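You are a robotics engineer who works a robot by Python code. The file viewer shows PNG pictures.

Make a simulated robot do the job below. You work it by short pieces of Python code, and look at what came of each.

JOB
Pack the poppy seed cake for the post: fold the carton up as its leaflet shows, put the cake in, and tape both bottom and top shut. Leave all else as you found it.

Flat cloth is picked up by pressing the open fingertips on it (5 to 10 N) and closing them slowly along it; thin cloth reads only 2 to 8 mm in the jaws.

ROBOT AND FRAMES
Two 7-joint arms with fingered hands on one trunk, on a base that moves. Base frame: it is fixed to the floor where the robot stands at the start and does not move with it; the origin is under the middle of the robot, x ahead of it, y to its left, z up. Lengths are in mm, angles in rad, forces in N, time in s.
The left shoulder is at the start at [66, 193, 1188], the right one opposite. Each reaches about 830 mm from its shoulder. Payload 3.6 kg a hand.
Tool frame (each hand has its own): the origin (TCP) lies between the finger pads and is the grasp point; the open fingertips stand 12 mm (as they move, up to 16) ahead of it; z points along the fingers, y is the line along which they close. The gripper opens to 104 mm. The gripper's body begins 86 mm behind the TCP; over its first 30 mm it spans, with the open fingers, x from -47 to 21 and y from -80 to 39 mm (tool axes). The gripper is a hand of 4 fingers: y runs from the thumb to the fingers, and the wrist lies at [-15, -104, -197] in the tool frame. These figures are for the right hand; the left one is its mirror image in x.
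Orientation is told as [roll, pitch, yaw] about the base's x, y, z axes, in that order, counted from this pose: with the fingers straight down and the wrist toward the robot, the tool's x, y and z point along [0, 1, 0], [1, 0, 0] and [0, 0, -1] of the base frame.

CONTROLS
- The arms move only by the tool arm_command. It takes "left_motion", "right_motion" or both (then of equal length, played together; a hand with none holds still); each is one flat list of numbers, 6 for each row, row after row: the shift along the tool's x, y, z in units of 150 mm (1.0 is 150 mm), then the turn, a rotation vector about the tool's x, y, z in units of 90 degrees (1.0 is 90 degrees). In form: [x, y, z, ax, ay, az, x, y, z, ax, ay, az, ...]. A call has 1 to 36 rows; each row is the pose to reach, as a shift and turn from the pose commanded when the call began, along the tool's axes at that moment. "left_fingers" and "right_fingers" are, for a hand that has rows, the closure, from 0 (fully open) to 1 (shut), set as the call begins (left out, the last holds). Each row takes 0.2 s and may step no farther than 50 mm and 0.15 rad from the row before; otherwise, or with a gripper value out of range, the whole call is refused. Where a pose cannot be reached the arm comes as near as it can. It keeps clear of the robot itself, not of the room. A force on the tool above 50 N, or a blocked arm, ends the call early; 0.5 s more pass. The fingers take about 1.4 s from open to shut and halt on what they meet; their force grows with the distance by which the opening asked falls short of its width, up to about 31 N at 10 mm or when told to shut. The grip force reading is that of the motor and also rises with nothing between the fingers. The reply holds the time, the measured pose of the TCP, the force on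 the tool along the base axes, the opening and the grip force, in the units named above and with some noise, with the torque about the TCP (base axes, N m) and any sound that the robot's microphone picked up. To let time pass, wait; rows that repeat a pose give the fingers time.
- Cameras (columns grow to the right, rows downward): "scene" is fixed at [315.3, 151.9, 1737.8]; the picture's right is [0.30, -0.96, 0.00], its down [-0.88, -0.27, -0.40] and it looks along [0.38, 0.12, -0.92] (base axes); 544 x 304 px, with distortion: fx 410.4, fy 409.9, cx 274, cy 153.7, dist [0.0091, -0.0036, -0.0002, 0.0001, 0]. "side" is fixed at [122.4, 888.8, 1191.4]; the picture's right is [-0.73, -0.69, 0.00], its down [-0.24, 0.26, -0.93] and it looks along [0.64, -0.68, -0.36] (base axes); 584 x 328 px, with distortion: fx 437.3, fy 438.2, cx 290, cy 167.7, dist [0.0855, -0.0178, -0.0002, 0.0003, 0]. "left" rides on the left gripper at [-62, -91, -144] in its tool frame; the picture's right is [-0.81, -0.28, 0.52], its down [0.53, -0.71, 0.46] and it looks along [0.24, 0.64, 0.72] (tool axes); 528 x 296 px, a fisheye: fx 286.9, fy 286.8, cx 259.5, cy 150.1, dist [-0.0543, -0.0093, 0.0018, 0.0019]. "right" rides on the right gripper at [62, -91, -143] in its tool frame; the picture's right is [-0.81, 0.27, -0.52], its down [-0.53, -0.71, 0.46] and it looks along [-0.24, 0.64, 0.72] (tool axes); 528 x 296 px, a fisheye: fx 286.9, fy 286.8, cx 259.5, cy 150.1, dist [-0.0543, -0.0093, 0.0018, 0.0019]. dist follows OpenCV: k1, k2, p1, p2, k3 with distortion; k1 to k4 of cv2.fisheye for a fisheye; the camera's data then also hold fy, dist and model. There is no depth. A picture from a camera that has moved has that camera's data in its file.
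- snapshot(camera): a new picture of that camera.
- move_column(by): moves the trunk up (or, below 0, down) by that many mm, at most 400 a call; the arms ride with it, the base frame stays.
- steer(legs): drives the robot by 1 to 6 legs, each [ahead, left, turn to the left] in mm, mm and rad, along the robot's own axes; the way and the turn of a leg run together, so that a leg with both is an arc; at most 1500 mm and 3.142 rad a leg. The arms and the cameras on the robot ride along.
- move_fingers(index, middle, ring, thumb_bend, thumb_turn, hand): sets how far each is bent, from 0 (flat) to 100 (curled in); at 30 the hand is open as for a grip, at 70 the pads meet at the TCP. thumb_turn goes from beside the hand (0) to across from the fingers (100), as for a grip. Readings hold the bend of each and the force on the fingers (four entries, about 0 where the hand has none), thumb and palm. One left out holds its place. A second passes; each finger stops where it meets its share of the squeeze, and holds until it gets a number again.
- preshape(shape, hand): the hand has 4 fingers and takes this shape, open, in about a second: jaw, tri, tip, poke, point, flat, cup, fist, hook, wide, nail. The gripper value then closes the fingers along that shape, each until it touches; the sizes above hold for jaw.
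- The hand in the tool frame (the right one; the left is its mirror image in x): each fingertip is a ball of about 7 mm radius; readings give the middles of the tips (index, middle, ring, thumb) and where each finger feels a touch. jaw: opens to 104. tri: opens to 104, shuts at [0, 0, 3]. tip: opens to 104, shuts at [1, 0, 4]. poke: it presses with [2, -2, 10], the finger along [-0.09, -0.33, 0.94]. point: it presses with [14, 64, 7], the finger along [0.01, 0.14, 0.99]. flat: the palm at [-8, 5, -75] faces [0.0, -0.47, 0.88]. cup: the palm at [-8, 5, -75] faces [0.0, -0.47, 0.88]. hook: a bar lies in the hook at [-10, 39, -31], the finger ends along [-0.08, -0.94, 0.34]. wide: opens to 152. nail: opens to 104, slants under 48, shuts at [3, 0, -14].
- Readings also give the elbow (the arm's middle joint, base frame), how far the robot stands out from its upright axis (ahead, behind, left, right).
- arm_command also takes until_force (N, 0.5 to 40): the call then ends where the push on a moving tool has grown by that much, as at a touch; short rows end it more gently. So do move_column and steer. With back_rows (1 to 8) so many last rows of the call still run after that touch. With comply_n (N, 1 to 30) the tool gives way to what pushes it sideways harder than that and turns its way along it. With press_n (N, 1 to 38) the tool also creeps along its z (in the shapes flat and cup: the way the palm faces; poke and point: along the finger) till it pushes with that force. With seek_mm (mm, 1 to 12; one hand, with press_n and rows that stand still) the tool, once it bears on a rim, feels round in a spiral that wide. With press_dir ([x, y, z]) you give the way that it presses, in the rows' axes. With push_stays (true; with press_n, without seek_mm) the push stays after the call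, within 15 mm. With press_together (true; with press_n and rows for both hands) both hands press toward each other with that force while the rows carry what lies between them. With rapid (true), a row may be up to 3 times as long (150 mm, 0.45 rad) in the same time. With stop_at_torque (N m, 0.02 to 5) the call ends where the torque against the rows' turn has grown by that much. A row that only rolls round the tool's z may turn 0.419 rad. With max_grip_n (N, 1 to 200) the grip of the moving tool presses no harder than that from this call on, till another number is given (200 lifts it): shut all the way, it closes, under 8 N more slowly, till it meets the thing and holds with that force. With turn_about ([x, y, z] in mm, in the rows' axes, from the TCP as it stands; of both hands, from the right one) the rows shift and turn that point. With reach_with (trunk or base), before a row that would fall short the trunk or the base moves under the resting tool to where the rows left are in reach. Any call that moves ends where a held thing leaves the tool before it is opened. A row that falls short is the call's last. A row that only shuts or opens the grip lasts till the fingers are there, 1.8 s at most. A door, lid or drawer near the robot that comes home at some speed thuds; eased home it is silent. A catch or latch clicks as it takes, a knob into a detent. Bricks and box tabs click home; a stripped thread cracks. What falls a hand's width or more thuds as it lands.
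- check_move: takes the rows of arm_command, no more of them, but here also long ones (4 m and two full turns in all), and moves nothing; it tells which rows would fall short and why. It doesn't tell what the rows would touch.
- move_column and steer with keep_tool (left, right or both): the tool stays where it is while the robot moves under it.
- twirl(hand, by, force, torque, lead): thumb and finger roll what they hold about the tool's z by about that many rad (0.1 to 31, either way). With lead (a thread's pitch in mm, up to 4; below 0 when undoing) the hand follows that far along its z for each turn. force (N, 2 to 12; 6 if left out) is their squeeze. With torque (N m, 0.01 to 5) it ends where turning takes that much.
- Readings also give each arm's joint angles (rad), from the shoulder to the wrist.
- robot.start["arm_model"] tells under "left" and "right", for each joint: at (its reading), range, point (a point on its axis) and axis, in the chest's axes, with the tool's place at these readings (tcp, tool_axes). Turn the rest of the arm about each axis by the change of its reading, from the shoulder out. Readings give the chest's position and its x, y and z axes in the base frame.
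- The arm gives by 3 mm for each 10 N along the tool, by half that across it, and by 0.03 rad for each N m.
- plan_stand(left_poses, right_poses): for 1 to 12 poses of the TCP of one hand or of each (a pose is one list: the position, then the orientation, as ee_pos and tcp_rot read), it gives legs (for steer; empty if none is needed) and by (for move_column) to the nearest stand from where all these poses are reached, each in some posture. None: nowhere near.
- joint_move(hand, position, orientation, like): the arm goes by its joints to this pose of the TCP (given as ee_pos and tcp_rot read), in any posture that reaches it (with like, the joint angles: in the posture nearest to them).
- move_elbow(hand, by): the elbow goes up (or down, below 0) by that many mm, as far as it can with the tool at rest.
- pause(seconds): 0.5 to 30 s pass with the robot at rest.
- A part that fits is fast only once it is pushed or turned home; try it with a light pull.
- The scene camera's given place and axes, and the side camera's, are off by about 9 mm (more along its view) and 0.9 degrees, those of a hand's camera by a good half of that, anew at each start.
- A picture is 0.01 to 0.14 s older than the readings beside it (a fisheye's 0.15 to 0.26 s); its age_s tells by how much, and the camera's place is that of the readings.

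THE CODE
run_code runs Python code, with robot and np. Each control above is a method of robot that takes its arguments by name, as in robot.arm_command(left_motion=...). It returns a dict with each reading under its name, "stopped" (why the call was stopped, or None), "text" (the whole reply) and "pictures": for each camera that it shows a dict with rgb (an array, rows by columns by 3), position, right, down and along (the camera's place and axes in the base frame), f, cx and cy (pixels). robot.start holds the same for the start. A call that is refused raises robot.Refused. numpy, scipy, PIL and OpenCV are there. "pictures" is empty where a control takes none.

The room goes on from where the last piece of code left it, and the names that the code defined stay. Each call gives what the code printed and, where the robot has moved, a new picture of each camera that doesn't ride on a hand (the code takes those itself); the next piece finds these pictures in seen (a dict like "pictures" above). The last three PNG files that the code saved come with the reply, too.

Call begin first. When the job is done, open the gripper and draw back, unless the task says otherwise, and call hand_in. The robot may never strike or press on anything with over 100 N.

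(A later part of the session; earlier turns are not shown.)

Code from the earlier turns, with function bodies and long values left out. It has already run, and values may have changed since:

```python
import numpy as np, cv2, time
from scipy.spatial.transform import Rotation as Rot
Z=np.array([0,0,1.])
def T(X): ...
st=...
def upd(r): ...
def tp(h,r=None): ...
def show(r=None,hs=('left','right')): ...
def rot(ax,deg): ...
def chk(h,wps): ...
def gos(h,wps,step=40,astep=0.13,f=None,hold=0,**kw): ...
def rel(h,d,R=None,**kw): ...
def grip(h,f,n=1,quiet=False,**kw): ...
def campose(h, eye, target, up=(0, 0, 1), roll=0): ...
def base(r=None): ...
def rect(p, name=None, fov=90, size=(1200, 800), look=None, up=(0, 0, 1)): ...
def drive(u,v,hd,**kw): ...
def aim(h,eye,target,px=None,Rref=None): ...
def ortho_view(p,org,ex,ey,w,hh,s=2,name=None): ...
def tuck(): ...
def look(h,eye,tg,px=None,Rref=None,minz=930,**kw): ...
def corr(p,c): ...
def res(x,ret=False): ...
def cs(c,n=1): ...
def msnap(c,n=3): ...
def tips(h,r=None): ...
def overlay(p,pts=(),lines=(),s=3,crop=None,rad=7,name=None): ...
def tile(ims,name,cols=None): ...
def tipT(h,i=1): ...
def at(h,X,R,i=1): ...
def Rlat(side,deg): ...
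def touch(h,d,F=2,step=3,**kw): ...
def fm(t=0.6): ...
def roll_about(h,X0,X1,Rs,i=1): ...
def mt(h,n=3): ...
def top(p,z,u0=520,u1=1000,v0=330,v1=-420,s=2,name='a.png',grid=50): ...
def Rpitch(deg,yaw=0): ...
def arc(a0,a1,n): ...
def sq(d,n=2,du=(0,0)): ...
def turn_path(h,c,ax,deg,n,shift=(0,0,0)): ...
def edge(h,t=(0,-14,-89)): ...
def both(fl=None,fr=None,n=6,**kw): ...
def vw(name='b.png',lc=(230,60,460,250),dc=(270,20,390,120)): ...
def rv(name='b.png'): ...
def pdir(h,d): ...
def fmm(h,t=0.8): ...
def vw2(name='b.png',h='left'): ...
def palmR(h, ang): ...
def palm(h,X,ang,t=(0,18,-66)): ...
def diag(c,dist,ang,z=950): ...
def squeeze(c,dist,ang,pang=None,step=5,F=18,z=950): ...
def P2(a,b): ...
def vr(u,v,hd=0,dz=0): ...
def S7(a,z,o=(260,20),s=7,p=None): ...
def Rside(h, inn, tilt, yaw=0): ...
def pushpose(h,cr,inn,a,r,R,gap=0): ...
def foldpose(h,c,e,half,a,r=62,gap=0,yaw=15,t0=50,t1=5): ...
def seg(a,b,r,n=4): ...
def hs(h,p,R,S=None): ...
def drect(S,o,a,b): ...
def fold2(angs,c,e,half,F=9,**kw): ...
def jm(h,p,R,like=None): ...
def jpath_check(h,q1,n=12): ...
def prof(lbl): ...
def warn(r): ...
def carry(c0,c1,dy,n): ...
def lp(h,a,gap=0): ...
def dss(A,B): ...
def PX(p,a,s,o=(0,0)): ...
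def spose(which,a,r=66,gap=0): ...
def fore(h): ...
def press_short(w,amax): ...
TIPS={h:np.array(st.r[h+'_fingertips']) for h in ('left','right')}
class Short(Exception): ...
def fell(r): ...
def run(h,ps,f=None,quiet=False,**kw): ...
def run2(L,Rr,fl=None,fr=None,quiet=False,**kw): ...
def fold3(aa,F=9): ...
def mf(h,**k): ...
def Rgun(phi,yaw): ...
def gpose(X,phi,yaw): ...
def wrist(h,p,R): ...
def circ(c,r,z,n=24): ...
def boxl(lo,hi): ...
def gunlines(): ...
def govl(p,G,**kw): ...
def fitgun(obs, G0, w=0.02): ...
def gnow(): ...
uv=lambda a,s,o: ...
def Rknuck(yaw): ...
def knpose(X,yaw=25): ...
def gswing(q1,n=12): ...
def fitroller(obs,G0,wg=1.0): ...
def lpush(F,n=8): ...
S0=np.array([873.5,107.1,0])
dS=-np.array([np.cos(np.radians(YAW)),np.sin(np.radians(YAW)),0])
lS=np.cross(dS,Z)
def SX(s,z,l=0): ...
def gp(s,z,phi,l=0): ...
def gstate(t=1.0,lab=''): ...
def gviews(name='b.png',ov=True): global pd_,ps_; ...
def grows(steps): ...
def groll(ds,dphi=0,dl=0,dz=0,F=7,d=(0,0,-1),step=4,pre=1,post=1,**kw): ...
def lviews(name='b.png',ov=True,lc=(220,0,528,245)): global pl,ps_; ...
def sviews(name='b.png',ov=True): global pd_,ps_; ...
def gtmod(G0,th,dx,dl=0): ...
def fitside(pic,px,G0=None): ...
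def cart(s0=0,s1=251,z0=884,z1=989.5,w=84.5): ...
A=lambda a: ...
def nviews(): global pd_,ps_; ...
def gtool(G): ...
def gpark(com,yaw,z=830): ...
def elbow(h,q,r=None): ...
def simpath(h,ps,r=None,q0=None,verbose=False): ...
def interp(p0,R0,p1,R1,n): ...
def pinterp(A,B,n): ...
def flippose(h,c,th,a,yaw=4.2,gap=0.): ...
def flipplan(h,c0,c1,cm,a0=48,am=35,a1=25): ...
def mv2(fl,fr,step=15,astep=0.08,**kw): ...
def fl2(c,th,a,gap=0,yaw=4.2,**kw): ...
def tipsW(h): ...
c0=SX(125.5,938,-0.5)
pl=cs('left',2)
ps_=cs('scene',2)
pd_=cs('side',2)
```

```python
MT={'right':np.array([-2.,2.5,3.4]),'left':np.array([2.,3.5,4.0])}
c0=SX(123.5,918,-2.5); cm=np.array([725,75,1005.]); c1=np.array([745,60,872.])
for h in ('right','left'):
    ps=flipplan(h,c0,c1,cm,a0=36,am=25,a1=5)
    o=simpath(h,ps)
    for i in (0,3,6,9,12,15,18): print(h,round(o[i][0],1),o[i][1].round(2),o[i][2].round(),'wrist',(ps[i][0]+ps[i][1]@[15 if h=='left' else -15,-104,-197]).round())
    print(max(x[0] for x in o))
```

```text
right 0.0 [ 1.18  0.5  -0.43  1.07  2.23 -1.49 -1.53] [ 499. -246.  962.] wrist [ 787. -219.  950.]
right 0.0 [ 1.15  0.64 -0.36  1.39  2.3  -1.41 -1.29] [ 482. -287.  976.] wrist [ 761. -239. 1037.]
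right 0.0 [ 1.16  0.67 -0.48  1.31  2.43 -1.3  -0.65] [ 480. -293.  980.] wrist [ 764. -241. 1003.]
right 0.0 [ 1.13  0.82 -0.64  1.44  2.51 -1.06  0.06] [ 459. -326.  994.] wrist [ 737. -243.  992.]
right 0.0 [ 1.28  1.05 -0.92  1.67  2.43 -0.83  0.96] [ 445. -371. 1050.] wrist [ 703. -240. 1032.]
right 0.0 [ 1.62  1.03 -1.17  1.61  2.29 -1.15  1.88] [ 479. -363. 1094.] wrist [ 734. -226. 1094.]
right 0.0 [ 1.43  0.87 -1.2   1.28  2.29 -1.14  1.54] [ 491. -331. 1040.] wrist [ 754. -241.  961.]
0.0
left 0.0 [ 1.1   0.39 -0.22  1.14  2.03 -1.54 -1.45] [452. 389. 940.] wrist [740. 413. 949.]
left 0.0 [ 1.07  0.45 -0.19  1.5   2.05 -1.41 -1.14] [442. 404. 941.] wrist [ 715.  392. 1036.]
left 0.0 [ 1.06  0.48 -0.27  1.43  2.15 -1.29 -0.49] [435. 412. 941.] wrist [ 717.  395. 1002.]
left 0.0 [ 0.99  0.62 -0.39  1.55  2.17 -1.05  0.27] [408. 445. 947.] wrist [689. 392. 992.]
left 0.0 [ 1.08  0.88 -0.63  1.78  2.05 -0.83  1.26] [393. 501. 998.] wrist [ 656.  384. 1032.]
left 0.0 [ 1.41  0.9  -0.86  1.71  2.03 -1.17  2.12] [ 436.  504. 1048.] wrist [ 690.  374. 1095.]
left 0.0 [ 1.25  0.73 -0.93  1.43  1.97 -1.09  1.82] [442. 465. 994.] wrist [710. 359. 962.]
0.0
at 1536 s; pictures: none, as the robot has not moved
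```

```python
fl2(c0+Z*90,0,36,gap=22,step=15,quiet=True)
fl2(c0,0,36,gap=14,step=10,until_force=4)
for g in (7,5,3.5,2,0.5,-1,-2.5):
    fl2(c0,0,36,gap=g,step=2,quiet=True); r=upd(robot.pause(seconds=0.6))
    print(g,T(r['left_mean force']).round(1),T(r['right_mean force']).round(1),r['left_finger forces'],r['right_finger forces'])
    if abs(T(r['left_mean force'])[1])>3.5: break
for h in ('left','right'): print(((tipsW(h)-np.r_[S0[:2],0])@np.c_[dS,lS,Z]).round(1))
```

```text
left T [740.6 205.5 918.7] x [1.   0.08 0.  ] y [ 0.04 -0.58  0.81] z [ 0.06 -0.81 -0.58] F [-0.3  0.1  0.3] M [0.01 0.02 0.  ] gap 0.0 gf 30.6 ff [0.0, 0.1, 0.1, 0.0, 0.0, 0.0] q [ 1.1   0.42 -0.21  1.13  2.05 -1.55 -1.46]
right T [754.9 -14.8 916.6] x [-1.   -0.07 -0.  ] y [-0.04  0.59  0.81] z [-0.06  0.8  -0.59] F [ 0.2 -0.2  0.8] M [-0.01 -0.01  0.01] gap 0.0 gf 31.2 ff [0.0, 0.0, 0.0, 0.1, 0.0, 0.0] q [ 1.18  0.52 -0.44  1.05  2.26 -1.51 -1.55]
7 [-0.3 -0.1  0.6] [0.3 0.6 0.1] [0.0, 0.0, 0.0, 0.1, 0.0, 0.0] [0.0, 0.0, 0.0, 0.0, 0.0, 0.0]
5 [-0.2  1.  -0.3] [ 0.1 -1.9 -0.1] [0.0, 0.0, 0.0, 0.0, 0.0, 0.1] [0.0, 1.6, 0.0, 0.0, 0.0, 0.1]
3.5 [-0.3  7.4  1.4] [-0.3 -6.3  2.2] [0.1, 0.0, 0.0, 0.0, 0.0, 0.0] [0.0, 6.7, 0.0, 0.0, 0.0, 0.0]
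[[133.7  94.2 919.8]
 [114.7 100.2 916.5]
 [ 99.3  97.4 922.5]
 [125.9  99.8 921.1]]
[[ 132.1 -101.   917.1]
 [ 117.4  -99.8  920.4]
 [  97.5 -100.6  922.9]
 [ 125.6 -101.8  923.2]]
at 1547 s; pictures: scene, side
```

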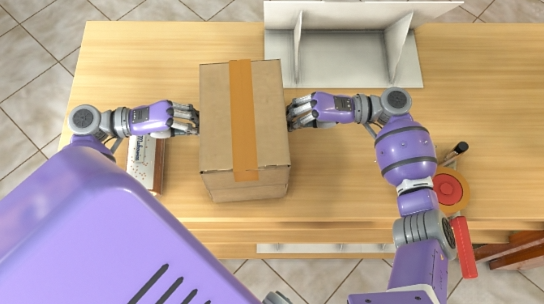

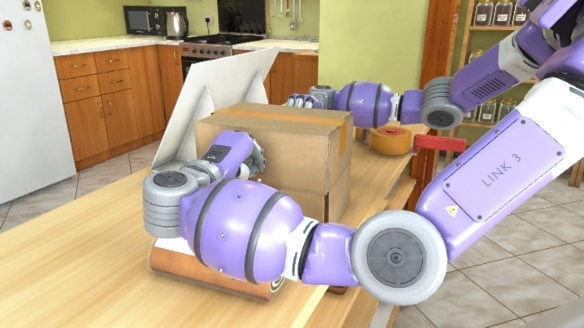

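```python
upd(robot.pause(seconds=0.8))
for h in ('left','right'): print(h,st.r[h+'_fingertips'],st.r[h+'_touch'],st.r[h+'_bend'],T(st.r[h+'_mean force']).round(1),T(st.r[h+'_moment']).round(2))
def frows(h,seq):
    # seq: list of (c,th,a); the first is the present one. rows relative to it
    p0,R0=flippose(h,*seq[0]); rows=[]
    for s_ in seq[1:]:
        p,R=flippose(h,*s_); rows+=list(R0.T@(p-p0)/150)+list(Rot.from_matrix(R0.T@R).as_rotvec()/(np.pi/2))
    return [float(x) for x in rows]
FS=[c0.copy(),0.,36.]
def fmove(c=None,th=None,a=None,F=9,step=8,ast=4,**kw):
    c=FS[0] if c is None else np.array(c,float); th=FS[1] if th is None else th; a=FS[2] if a is None else a
    n=int(max(np.ceil(np.linalg.norm(c-FS[0])/step),np.ceil(abs(th-FS[1])/ast),np.ceil(abs(a-FS[2])/2),1))
    ks=[0,0]+[k/n for k in range(1,n+1)]+[1]
    seq=[(FS[0]+(c-FS[0])*k,FS[1]+(th-FS[1])*k,FS[2]+(a-FS[2])*k) for k in ks]
    if F: kw.update(press_n=F,press_together=True)
    r=upd(robot.arm_command(left_motion=frows('left',seq),right_motion=frows('right',seq),**kw)); warn(r)
    if fell(r) or r['stopped']: print(r['text']); raise Short('short')
    FS[:]=[c,th,a]; r=upd(robot.pause(seconds=0.6))
    print('th',th,'L',T(r['left_mean force']).round(1),r['left_finger forces'][:4],'R',T(r['right_mean force']).round(1),r['right_finger forces'][:4],[ (tp(h)[0]+tp(h)[1]@MT[h]).round(1) for h in ('left','right')])
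fmove(F=9)
fmove(c0+Z*15,step=3)
```

```text
Traceback (most recent call last):
  File "code235", line 2, in <module>
    for h in ('left','right'): print(h,st.r[h+'_fingertips'],st.r[h+'_touch'],st.r[h+'_bend'],T(st.r[h+'_mean force']).round(1),T(st.r[h+'_moment']).round(2))
                                                             ~~~~^^^^^^^^^^^^
KeyError: 'left_touch'
at 1548 s; pictures: scene, side
```

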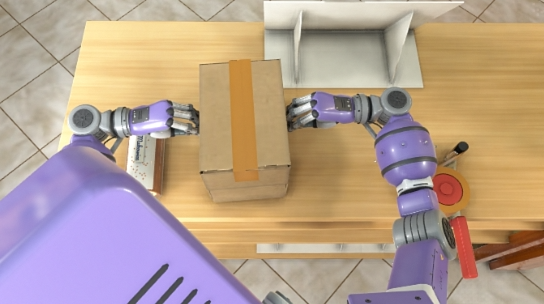

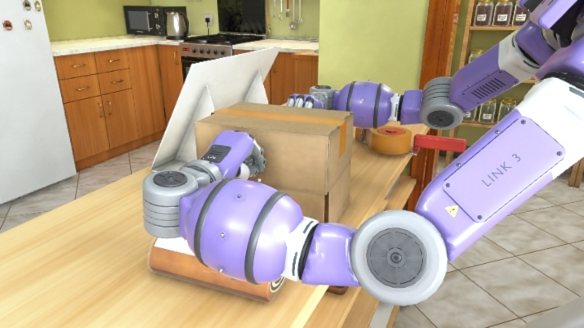

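```python
for h in ('left','right'):
    F=T(st.r[h+'_mean force']); M=T(st.r[h+'_moment']); P,R=tp(h)
    print(h,st.r[h+'_fingertips'],st.r.get(h+'_touch'),st.r[h+'_bend'],F.round(1),M.round(2),'closest point of line of action (tool)',(R.T@np.cross(F,M)/(F@F)*1000).round(1))
pl=cs('left',2); pr=cs('right',2); tile([overlay(pl,s=1.85),overlay(pr,s=1.85)],'b.png')
ps_=cs('scene',3); overlay(ps_,s=7,crop=(120,70,360,170),name='a.png');None
```

```text
left [[-7.1, 4.0, 3.4], [11.9, -2.2, 0.6], [27.3, 4.4, -0.7], [0.7, 1.8, -1.8]] None [71.0, 73.0, 71.0, 75.0, 100.0] [0.1 7.5 1.2] [-0.02  0.03  0.  ] closest point of line of action (tool) [-0.6  2.7 -1.4]
right [[6.7, -0.6, 3.2], [-8.0, 2.7, 2.3], [-27.9, 4.2, 0.1], [0.2, 3.8, -1.0]] [None, [-7.1, 23.2, -0.3], None, None] [72.0, 71.0, 71.0, 75.0, 100.0] [-0.  -6.3  2.4] [ 0.13  0.02 -0.05] closest point of line of action (tool) [-6.4 18.6 -5.6]
at 1548 s; pictures: b.png, a.png
```

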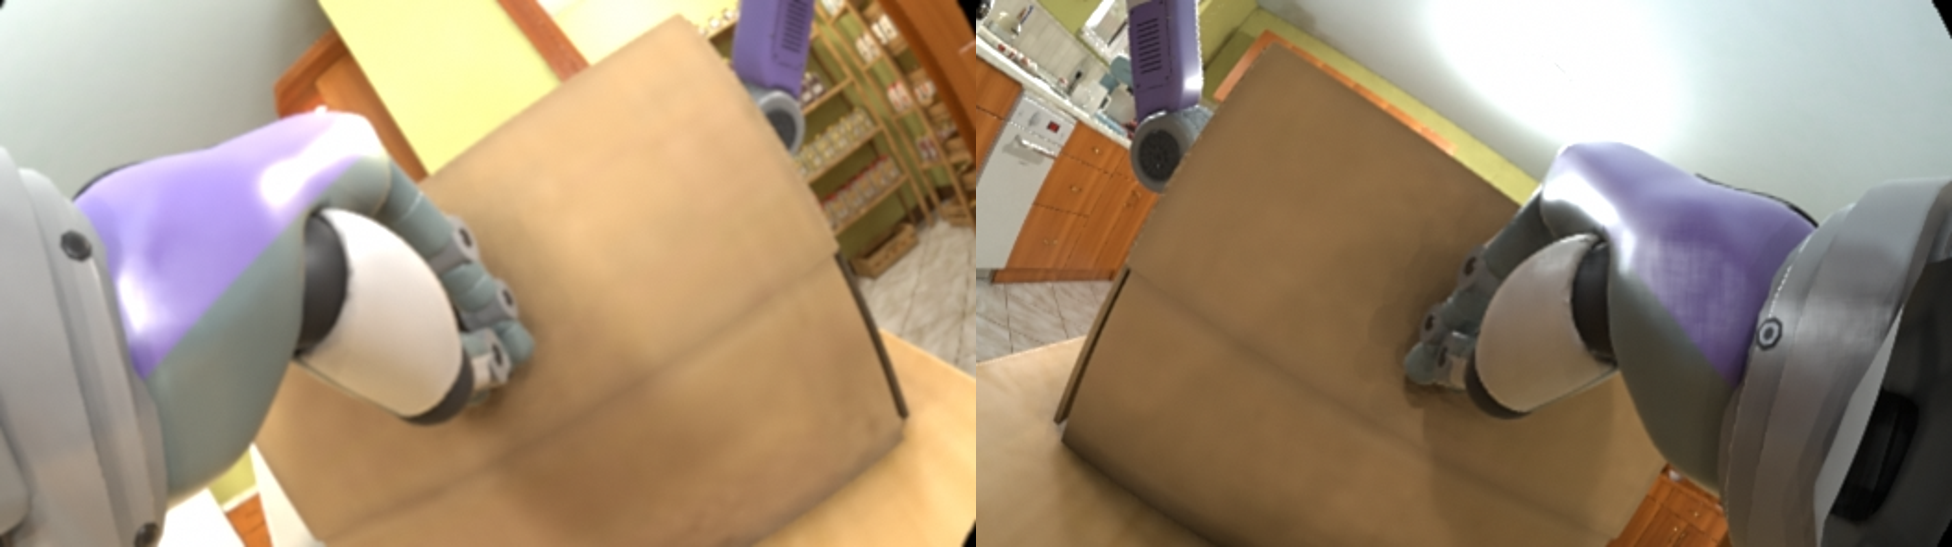

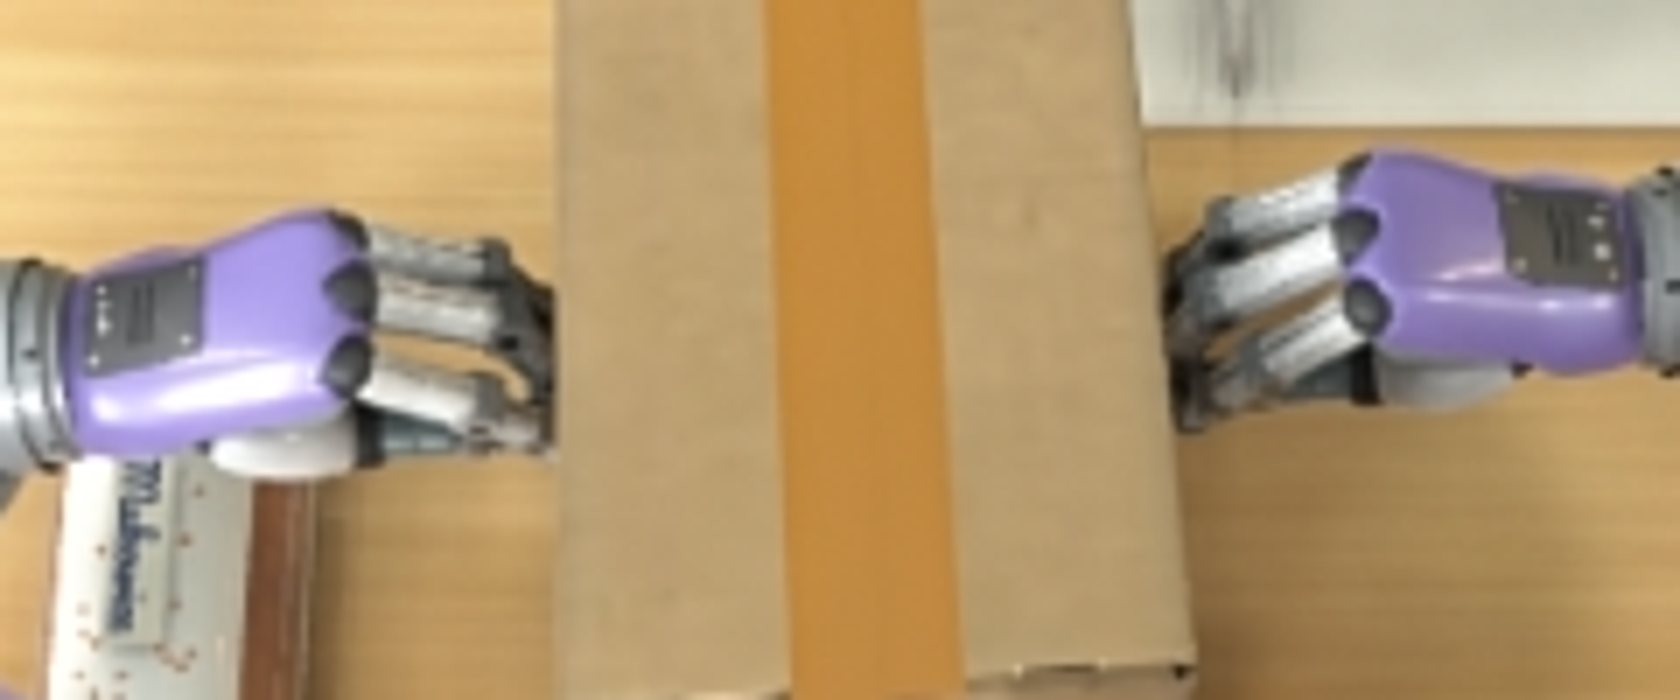

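```python
def frows(h,seq):
    p0,R0=flippose(h,*seq[0]); rows=[]
    for s_ in seq[1:]:
        p,R=flippose(h,*s_); rows+=list(R0.T@(p-p0)/150)+list(Rot.from_matrix(R0.T@R).as_rotvec()/(np.pi/2))
    return [float(x) for x in rows]
FS=[c0.copy(),0.,36.]
def fmove(c=None,th=None,a=None,F=9,step=8,ast=4,**kw):
    c=FS[0] if c is None else np.array(c,float); th=FS[1] if th is None else th; a=FS[2] if a is None else a
    n=int(max(np.ceil(np.linalg.norm(c-FS[0])/step),np.ceil(abs(th-FS[1])/ast),np.ceil(abs(a-FS[2])/2),1))
    ks=[0,0]+[k/n for k in range(1,n+1)]+[1]
    seq=[(FS[0]+(c-FS[0])*k,FS[1]+(th-FS[1])*k,FS[2]+(a-FS[2])*k) for k in ks]
    if F: kw.update(press_n=F,press_together=True)
    r=upd(robot.arm_command(left_motion=frows('left',seq),right_motion=frows('right',seq),**kw)); warn(r)
    if fell(r) or r['stopped']: print(r['text']); raise Short('short')
    FS[:]=[c,th,a]; r=upd(robot.pause(seconds=0.6))
    print('th',th,'L',T(r['left_mean force']).round(1),r['left_finger forces'][:4],'R',T(r['right_mean force']).round(1),r['right_finger forces'][:4],[ (tp(h)[0]+tp(h)[1]@MT[h]).round(1) for h in ('left','right')])
fmove(F=8)
fmove(c0+Z*15,a=30,step=3,F=8)
def cviews(lines=()):
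    global ps_,pd_
    ps_=cs('scene',2); pd_=cs('side',2)
    tile([overlay(ps_,lines=lines,s=4,crop=(125,10,365,230)),overlay(pd_,lines=lines,s=4,crop=(150,30,390,250))],'b.png')
cviews(cart())
```

```text
th 0.0 L [-1.8  9.   1.3] [0.1, 0.0, 0.0, 0.0] R [ 0.3 -6.9  2.2] [0.0, 7.3, 0.0, 0.0] [array([742.7, 191.3, 919.3]), array([759. ,  -0.6, 918.9])]
th 0.0 L [-0.9  7.7 -1.7] [0.0, 0.0, 0.0, 0.0] R [ 1.  -7.9 -0.2] [0.0, 6.8, 0.0, 0.0] [array([744.2, 190.1, 932.5]), array([759.1,   1.1, 933.5])]
at 1551 s; pictures: scene, side, b.png
```

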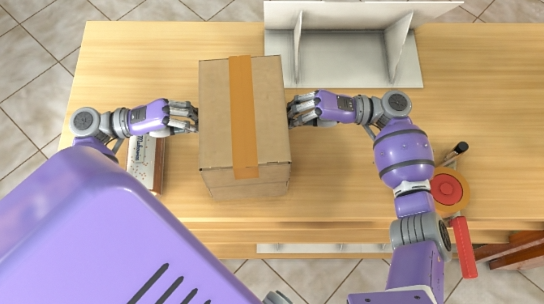

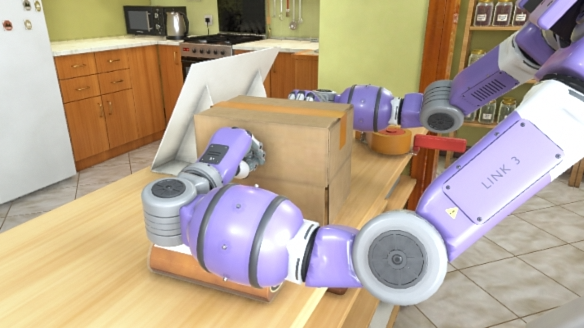

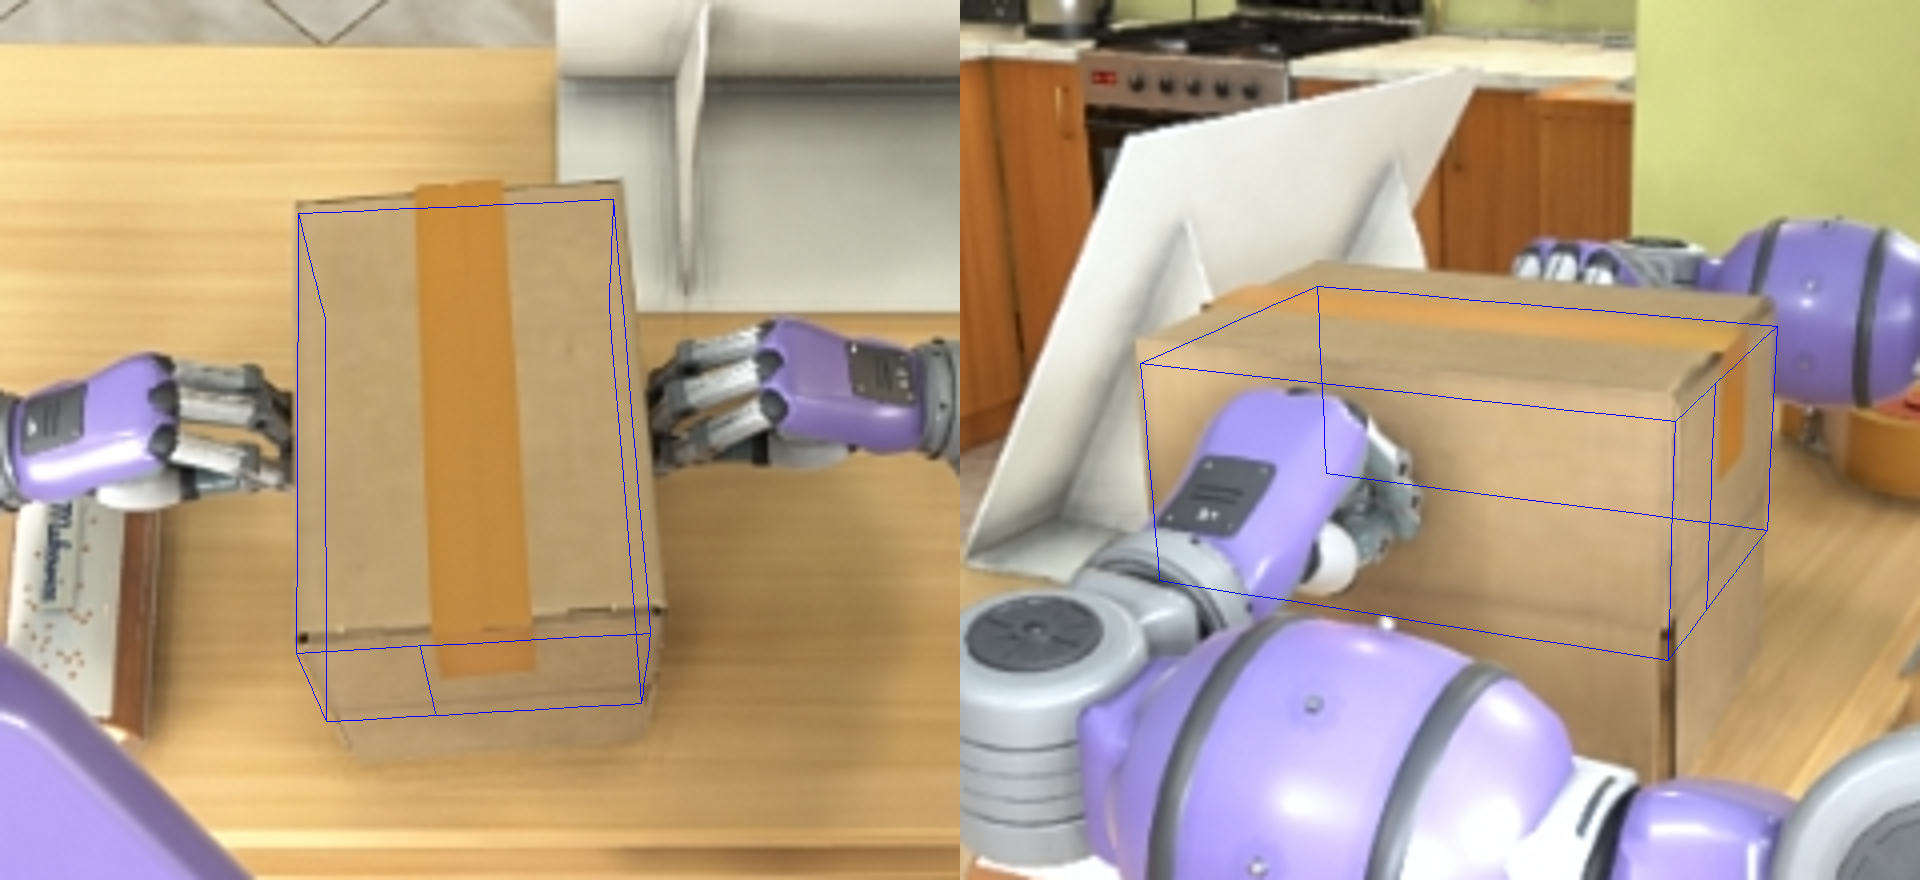

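```python
cm=np.array([728,85,1003.])
fmove(cm,a=26,step=7,F=8)
fmove(th=30,a=24,F=8,ast=3)
def cbox(c,th,yaw=4.2,hz=72):
    R=rot(Z,yaw)@rot([0,1,0],th); L=[]
    C=lambda a,b,z:np.array(c)+R@[a*125.5,b*85.5,z]
    for z in (hz,hz-105): L+=[(C(-1,-1,z),C(1,-1,z)),(C(1,-1,z),C(1,1,z)),(C(1,1,z),C(-1,1,z)),(C(-1,1,z),C(-1,-1,z))]
    for a in (-1,1):
        for b in (-1,1): L+=[(C(a,b,hz),C(a,b,hz-187))]
    return L
cviews(cbox(FS[0],FS[1]))
```

```text
th 0.0 L [-1.   7.7 -0.8] [0.0, 0.0, 0.1, 0.0] R [ 1.1 -7.6 -0.4] [0.0, 0.3, 0.0, 0.1] [array([ 721. ,  178.3, 1003.2]), array([ 736.1,  -10. , 1002.7])]
th 30 L [-1.   8.  -0.4] [0.1, 0.0, 0.0, 0.0] R [ 1.4 -7.7 -1. ] [0.1, 0.1, 0.1, 0.0] [array([ 720.9,  179. , 1003.3]), array([ 737.7,   -8.6, 1002.1])]
at 1558 s; pictures: scene, side, b.png
```

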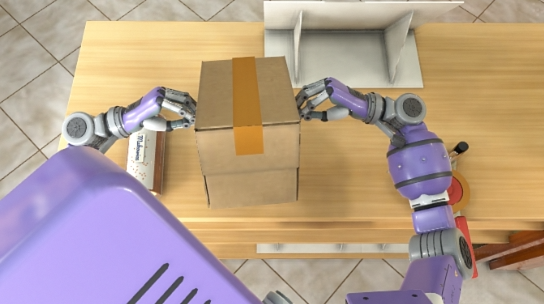

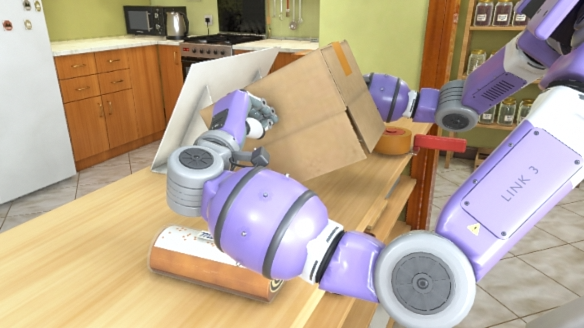

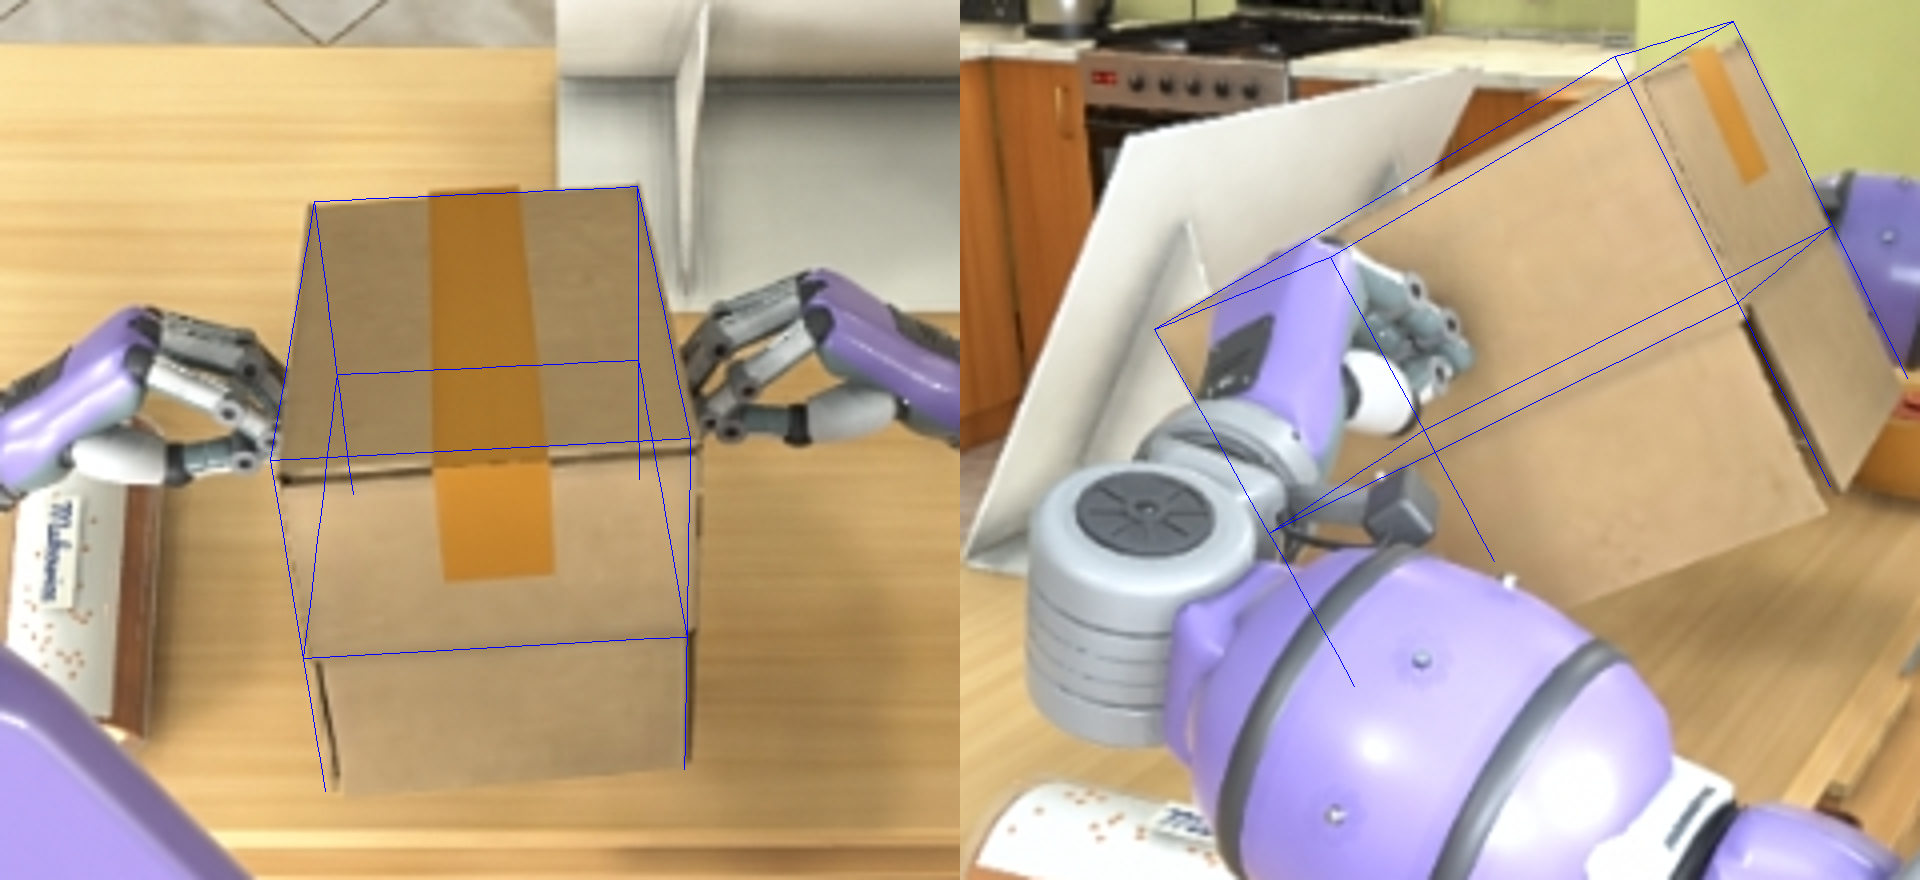

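```python
fmove(th=90,a=21,F=8,ast=3)
ps90=cs('scene',1)
fmove(np.array([728,60,1003.]),th=135,a=16,F=8,ast=3)
cviews(cbox(FS[0],FS[1])); overlay(ps90,lines=cbox(cm,90),s=3.5,crop=(125,10,365,230),name='a.png');None
```

```text
th 90 L [-1.   8.2 -0.1] [0.0, 0.0, 0.1, 0.1] R [ 0.4 -8.4 -1. ] [0.0, 0.0, 0.1, 0.0] [array([ 722.1,  179.7, 1003.4]), array([ 737.4,   -9.5, 1000.7])]
th 135 L [-0.3  7.8 -0.3] [0.0, 0.1, 0.1, 0.1] R [ 0.9 -7.9 -0.6] [0.0, 0.0, 0.0, 0.1] [array([ 722.4,  153.3, 1003.3]), array([ 736.8,  -35.2, 1000.8])]
at 1568 s; pictures: scene, side, b.png, a.png
```

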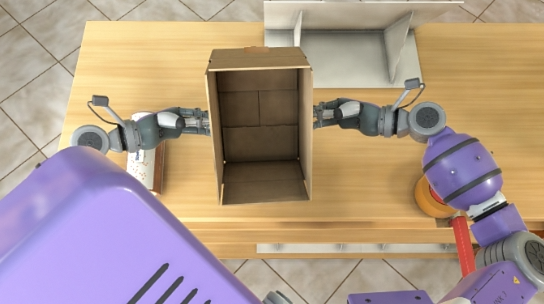

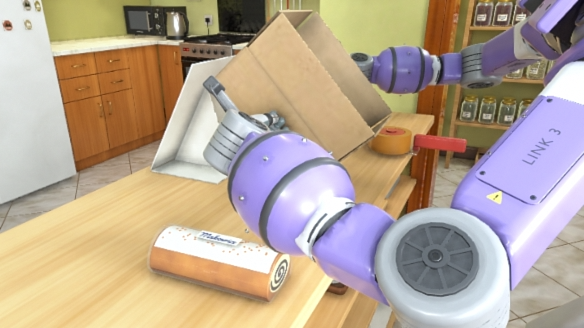

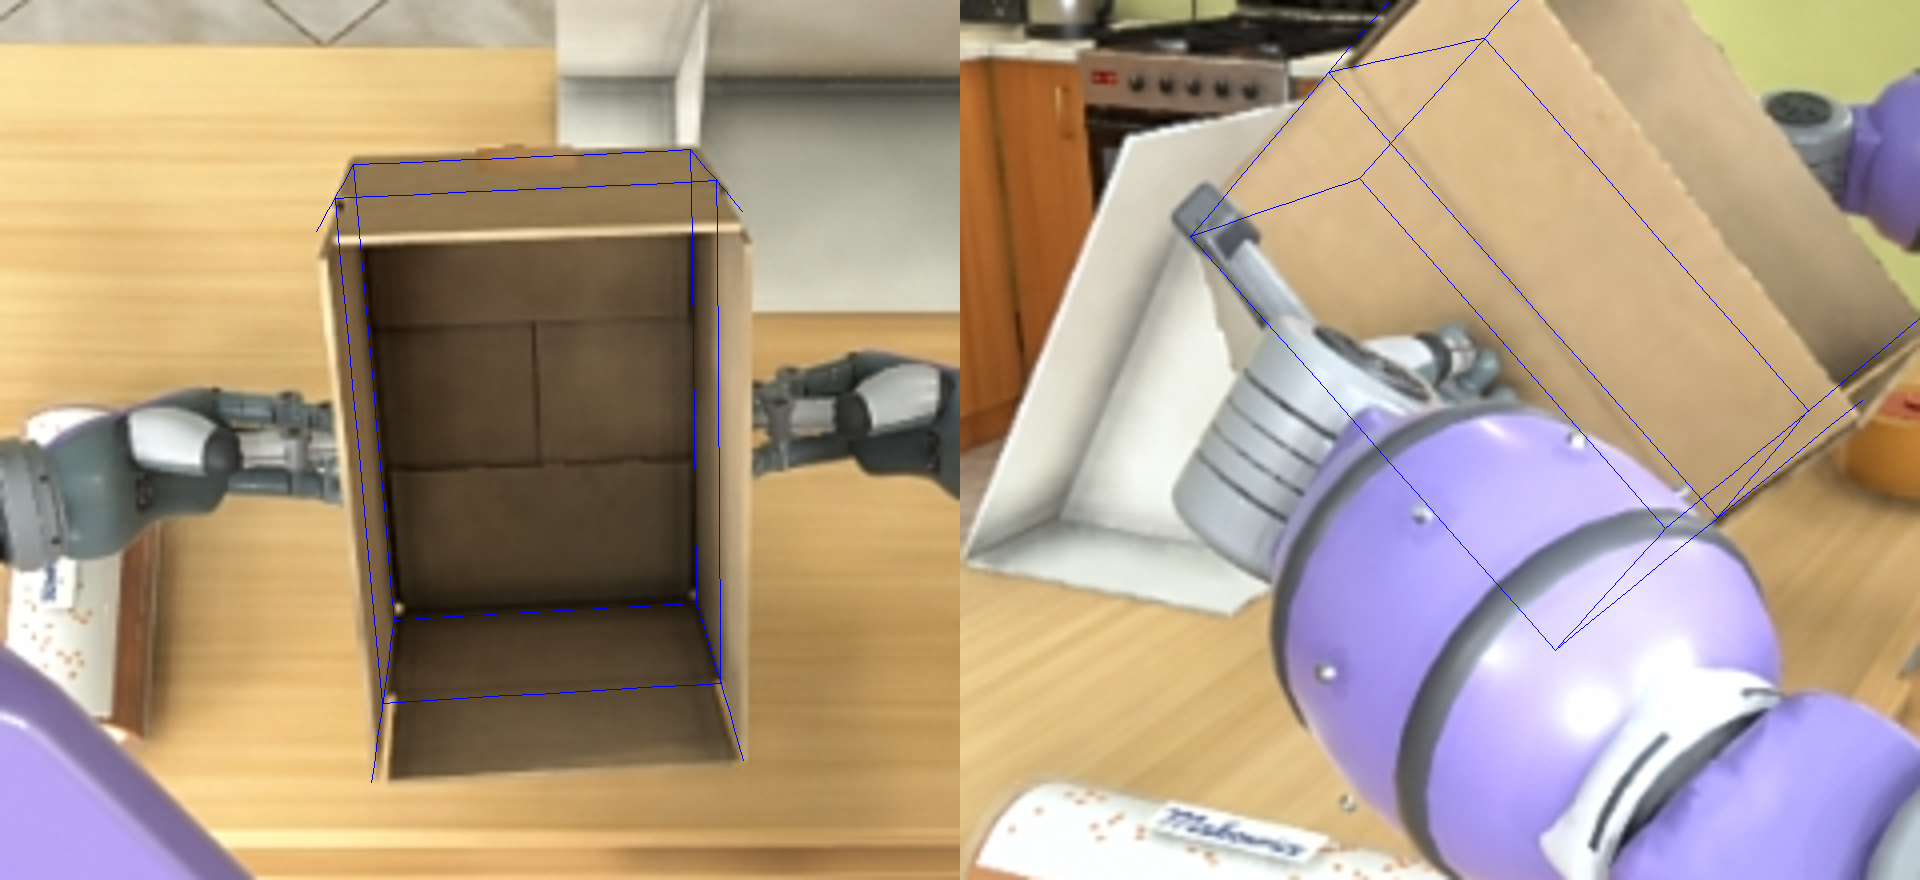

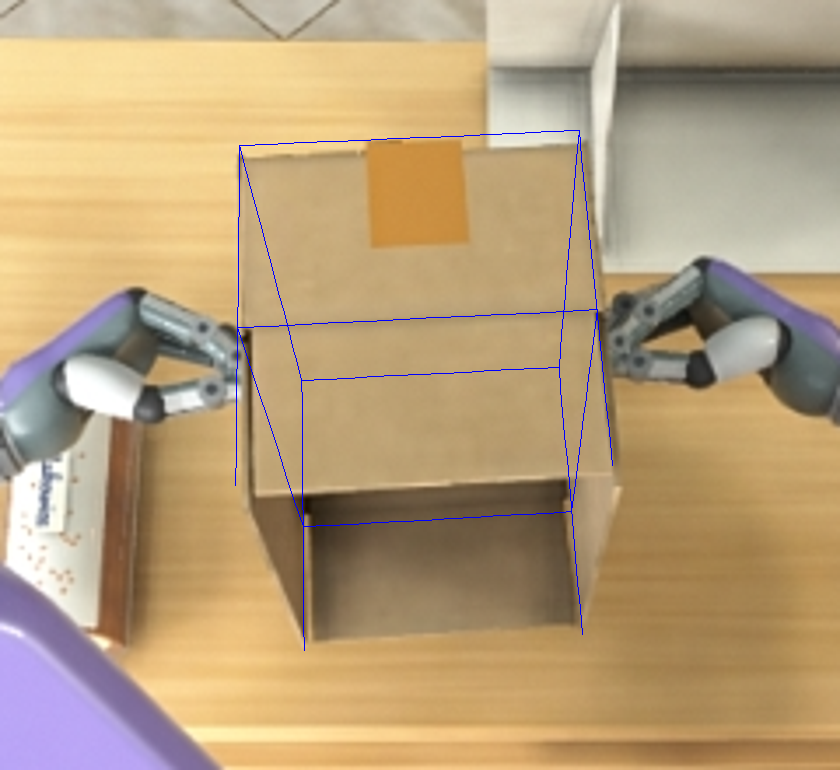

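```python
fmove(np.array([738,42,990.]),th=182,a=8,F=8,ast=3)
cviews(cbox(FS[0],180)); overlay(ps_,s=8,crop=(200,130,340,230),name='a.png');None
```

```text
th 182 L [-0.8  7.7 -0.8] [0.0, 0.0, 0.0, 0.0] R [ 0.1 -7.7 -0.7] [0.1, 0.0, 0.0, 0.1] [array([731.6, 137. , 990.4]), array([745.2, -53.7, 989.9])]
at 1572 s; pictures: scene, side, b.png, a.png
```

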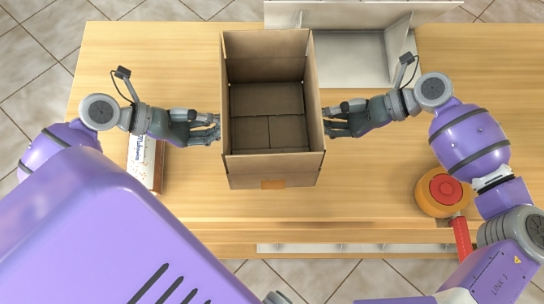

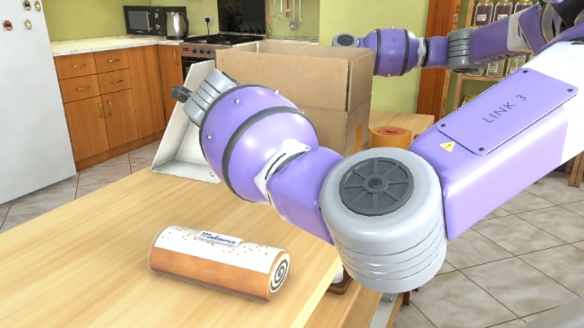

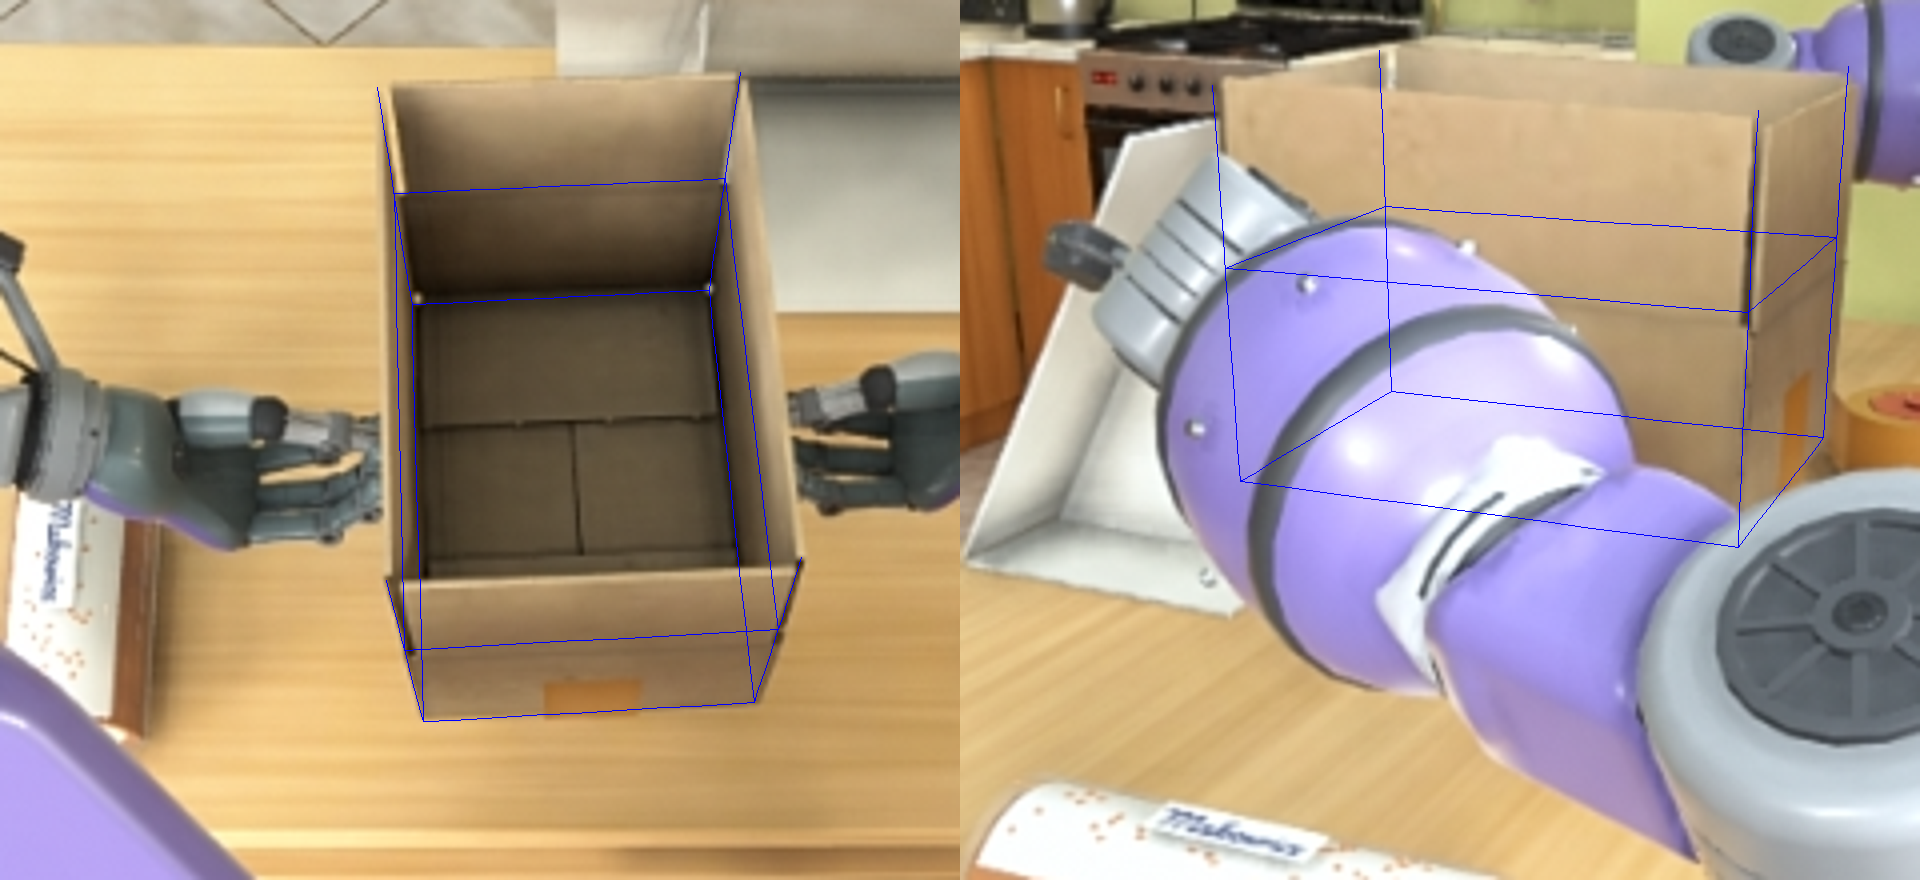

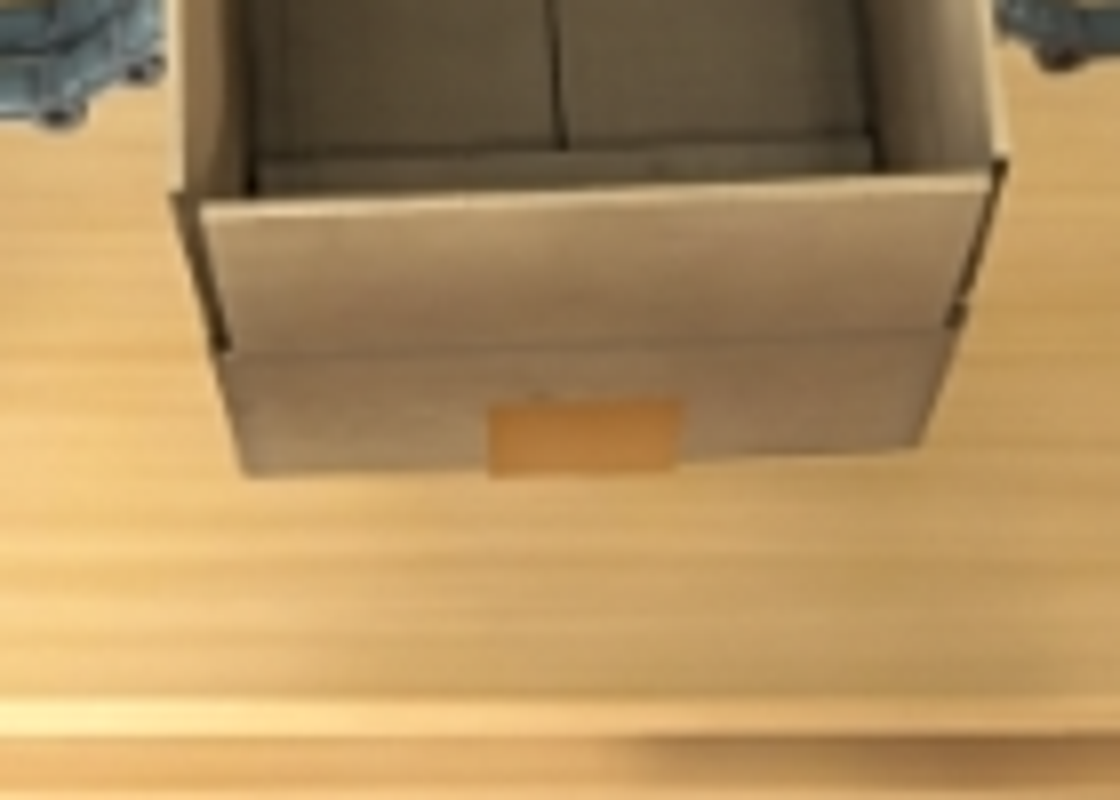

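```python
fmove(np.array([745,42,886.]),th=181.5,a=7,F=8,step=8)
for z in range(882,858,-3):
    fmove(np.array([745,42,float(z)]),F=7,step=3)
    fz=T(st.r['left_mean force'])[2]+T(st.r['right_mean force'])[2]
    if fz>0.6: break
cviews(cbox(FS[0],180))
```

```text
th 181.5 L [-0.1  8.  -0.5] [0.1, 0.0, 0.0, 0.0] R [ 0.5 -8.  -0.8] [0.0, 0.0, 0.0, 0.1] [array([738.9, 136.5, 885.9]), array([753.7, -54.6, 884.2])]
th 181.5 L [-0.3  6.5 -0.4] [0.0, 0.1, 0.0, 0.1] R [ 0.  -6.9 -0.5] [0.0, 0.1, 0.0, 0.1] [array([737.7, 136.5, 882.6]), array([752.6, -52. , 879.1])]
th 181.5 L [-0.3  6.9 -0.5] [0.0, 0.1, 0.0, 0.0] R [ 0.4 -7.2 -0.3] [0.1, 0.0, 0.0, 0.1] [array([739.2, 136.7, 878.1]), array([753.1, -53.5, 877.2])]
th 181.5 L [-0.4  7.1 -0.6] [0.0, 0.0, 0.0, 0.0] R [ 0.4 -6.7 -0.3] [0.0, 0.0, 0.0, 0.1] [array([738. , 136.9, 875.9]), array([753. , -54. , 874.3])]
th 181.5 L [-0.1  6.9  0.3] [0.1, 0.0, 0.1, 0.0] R [ 0.4 -6.2  0.5] [0.1, 0.0, 0.1, 0.0] [array([738.7, 136.9, 872.5]), array([753.1, -53.5, 871.5])]
at 1583 s; pictures: scene, side, b.png
```

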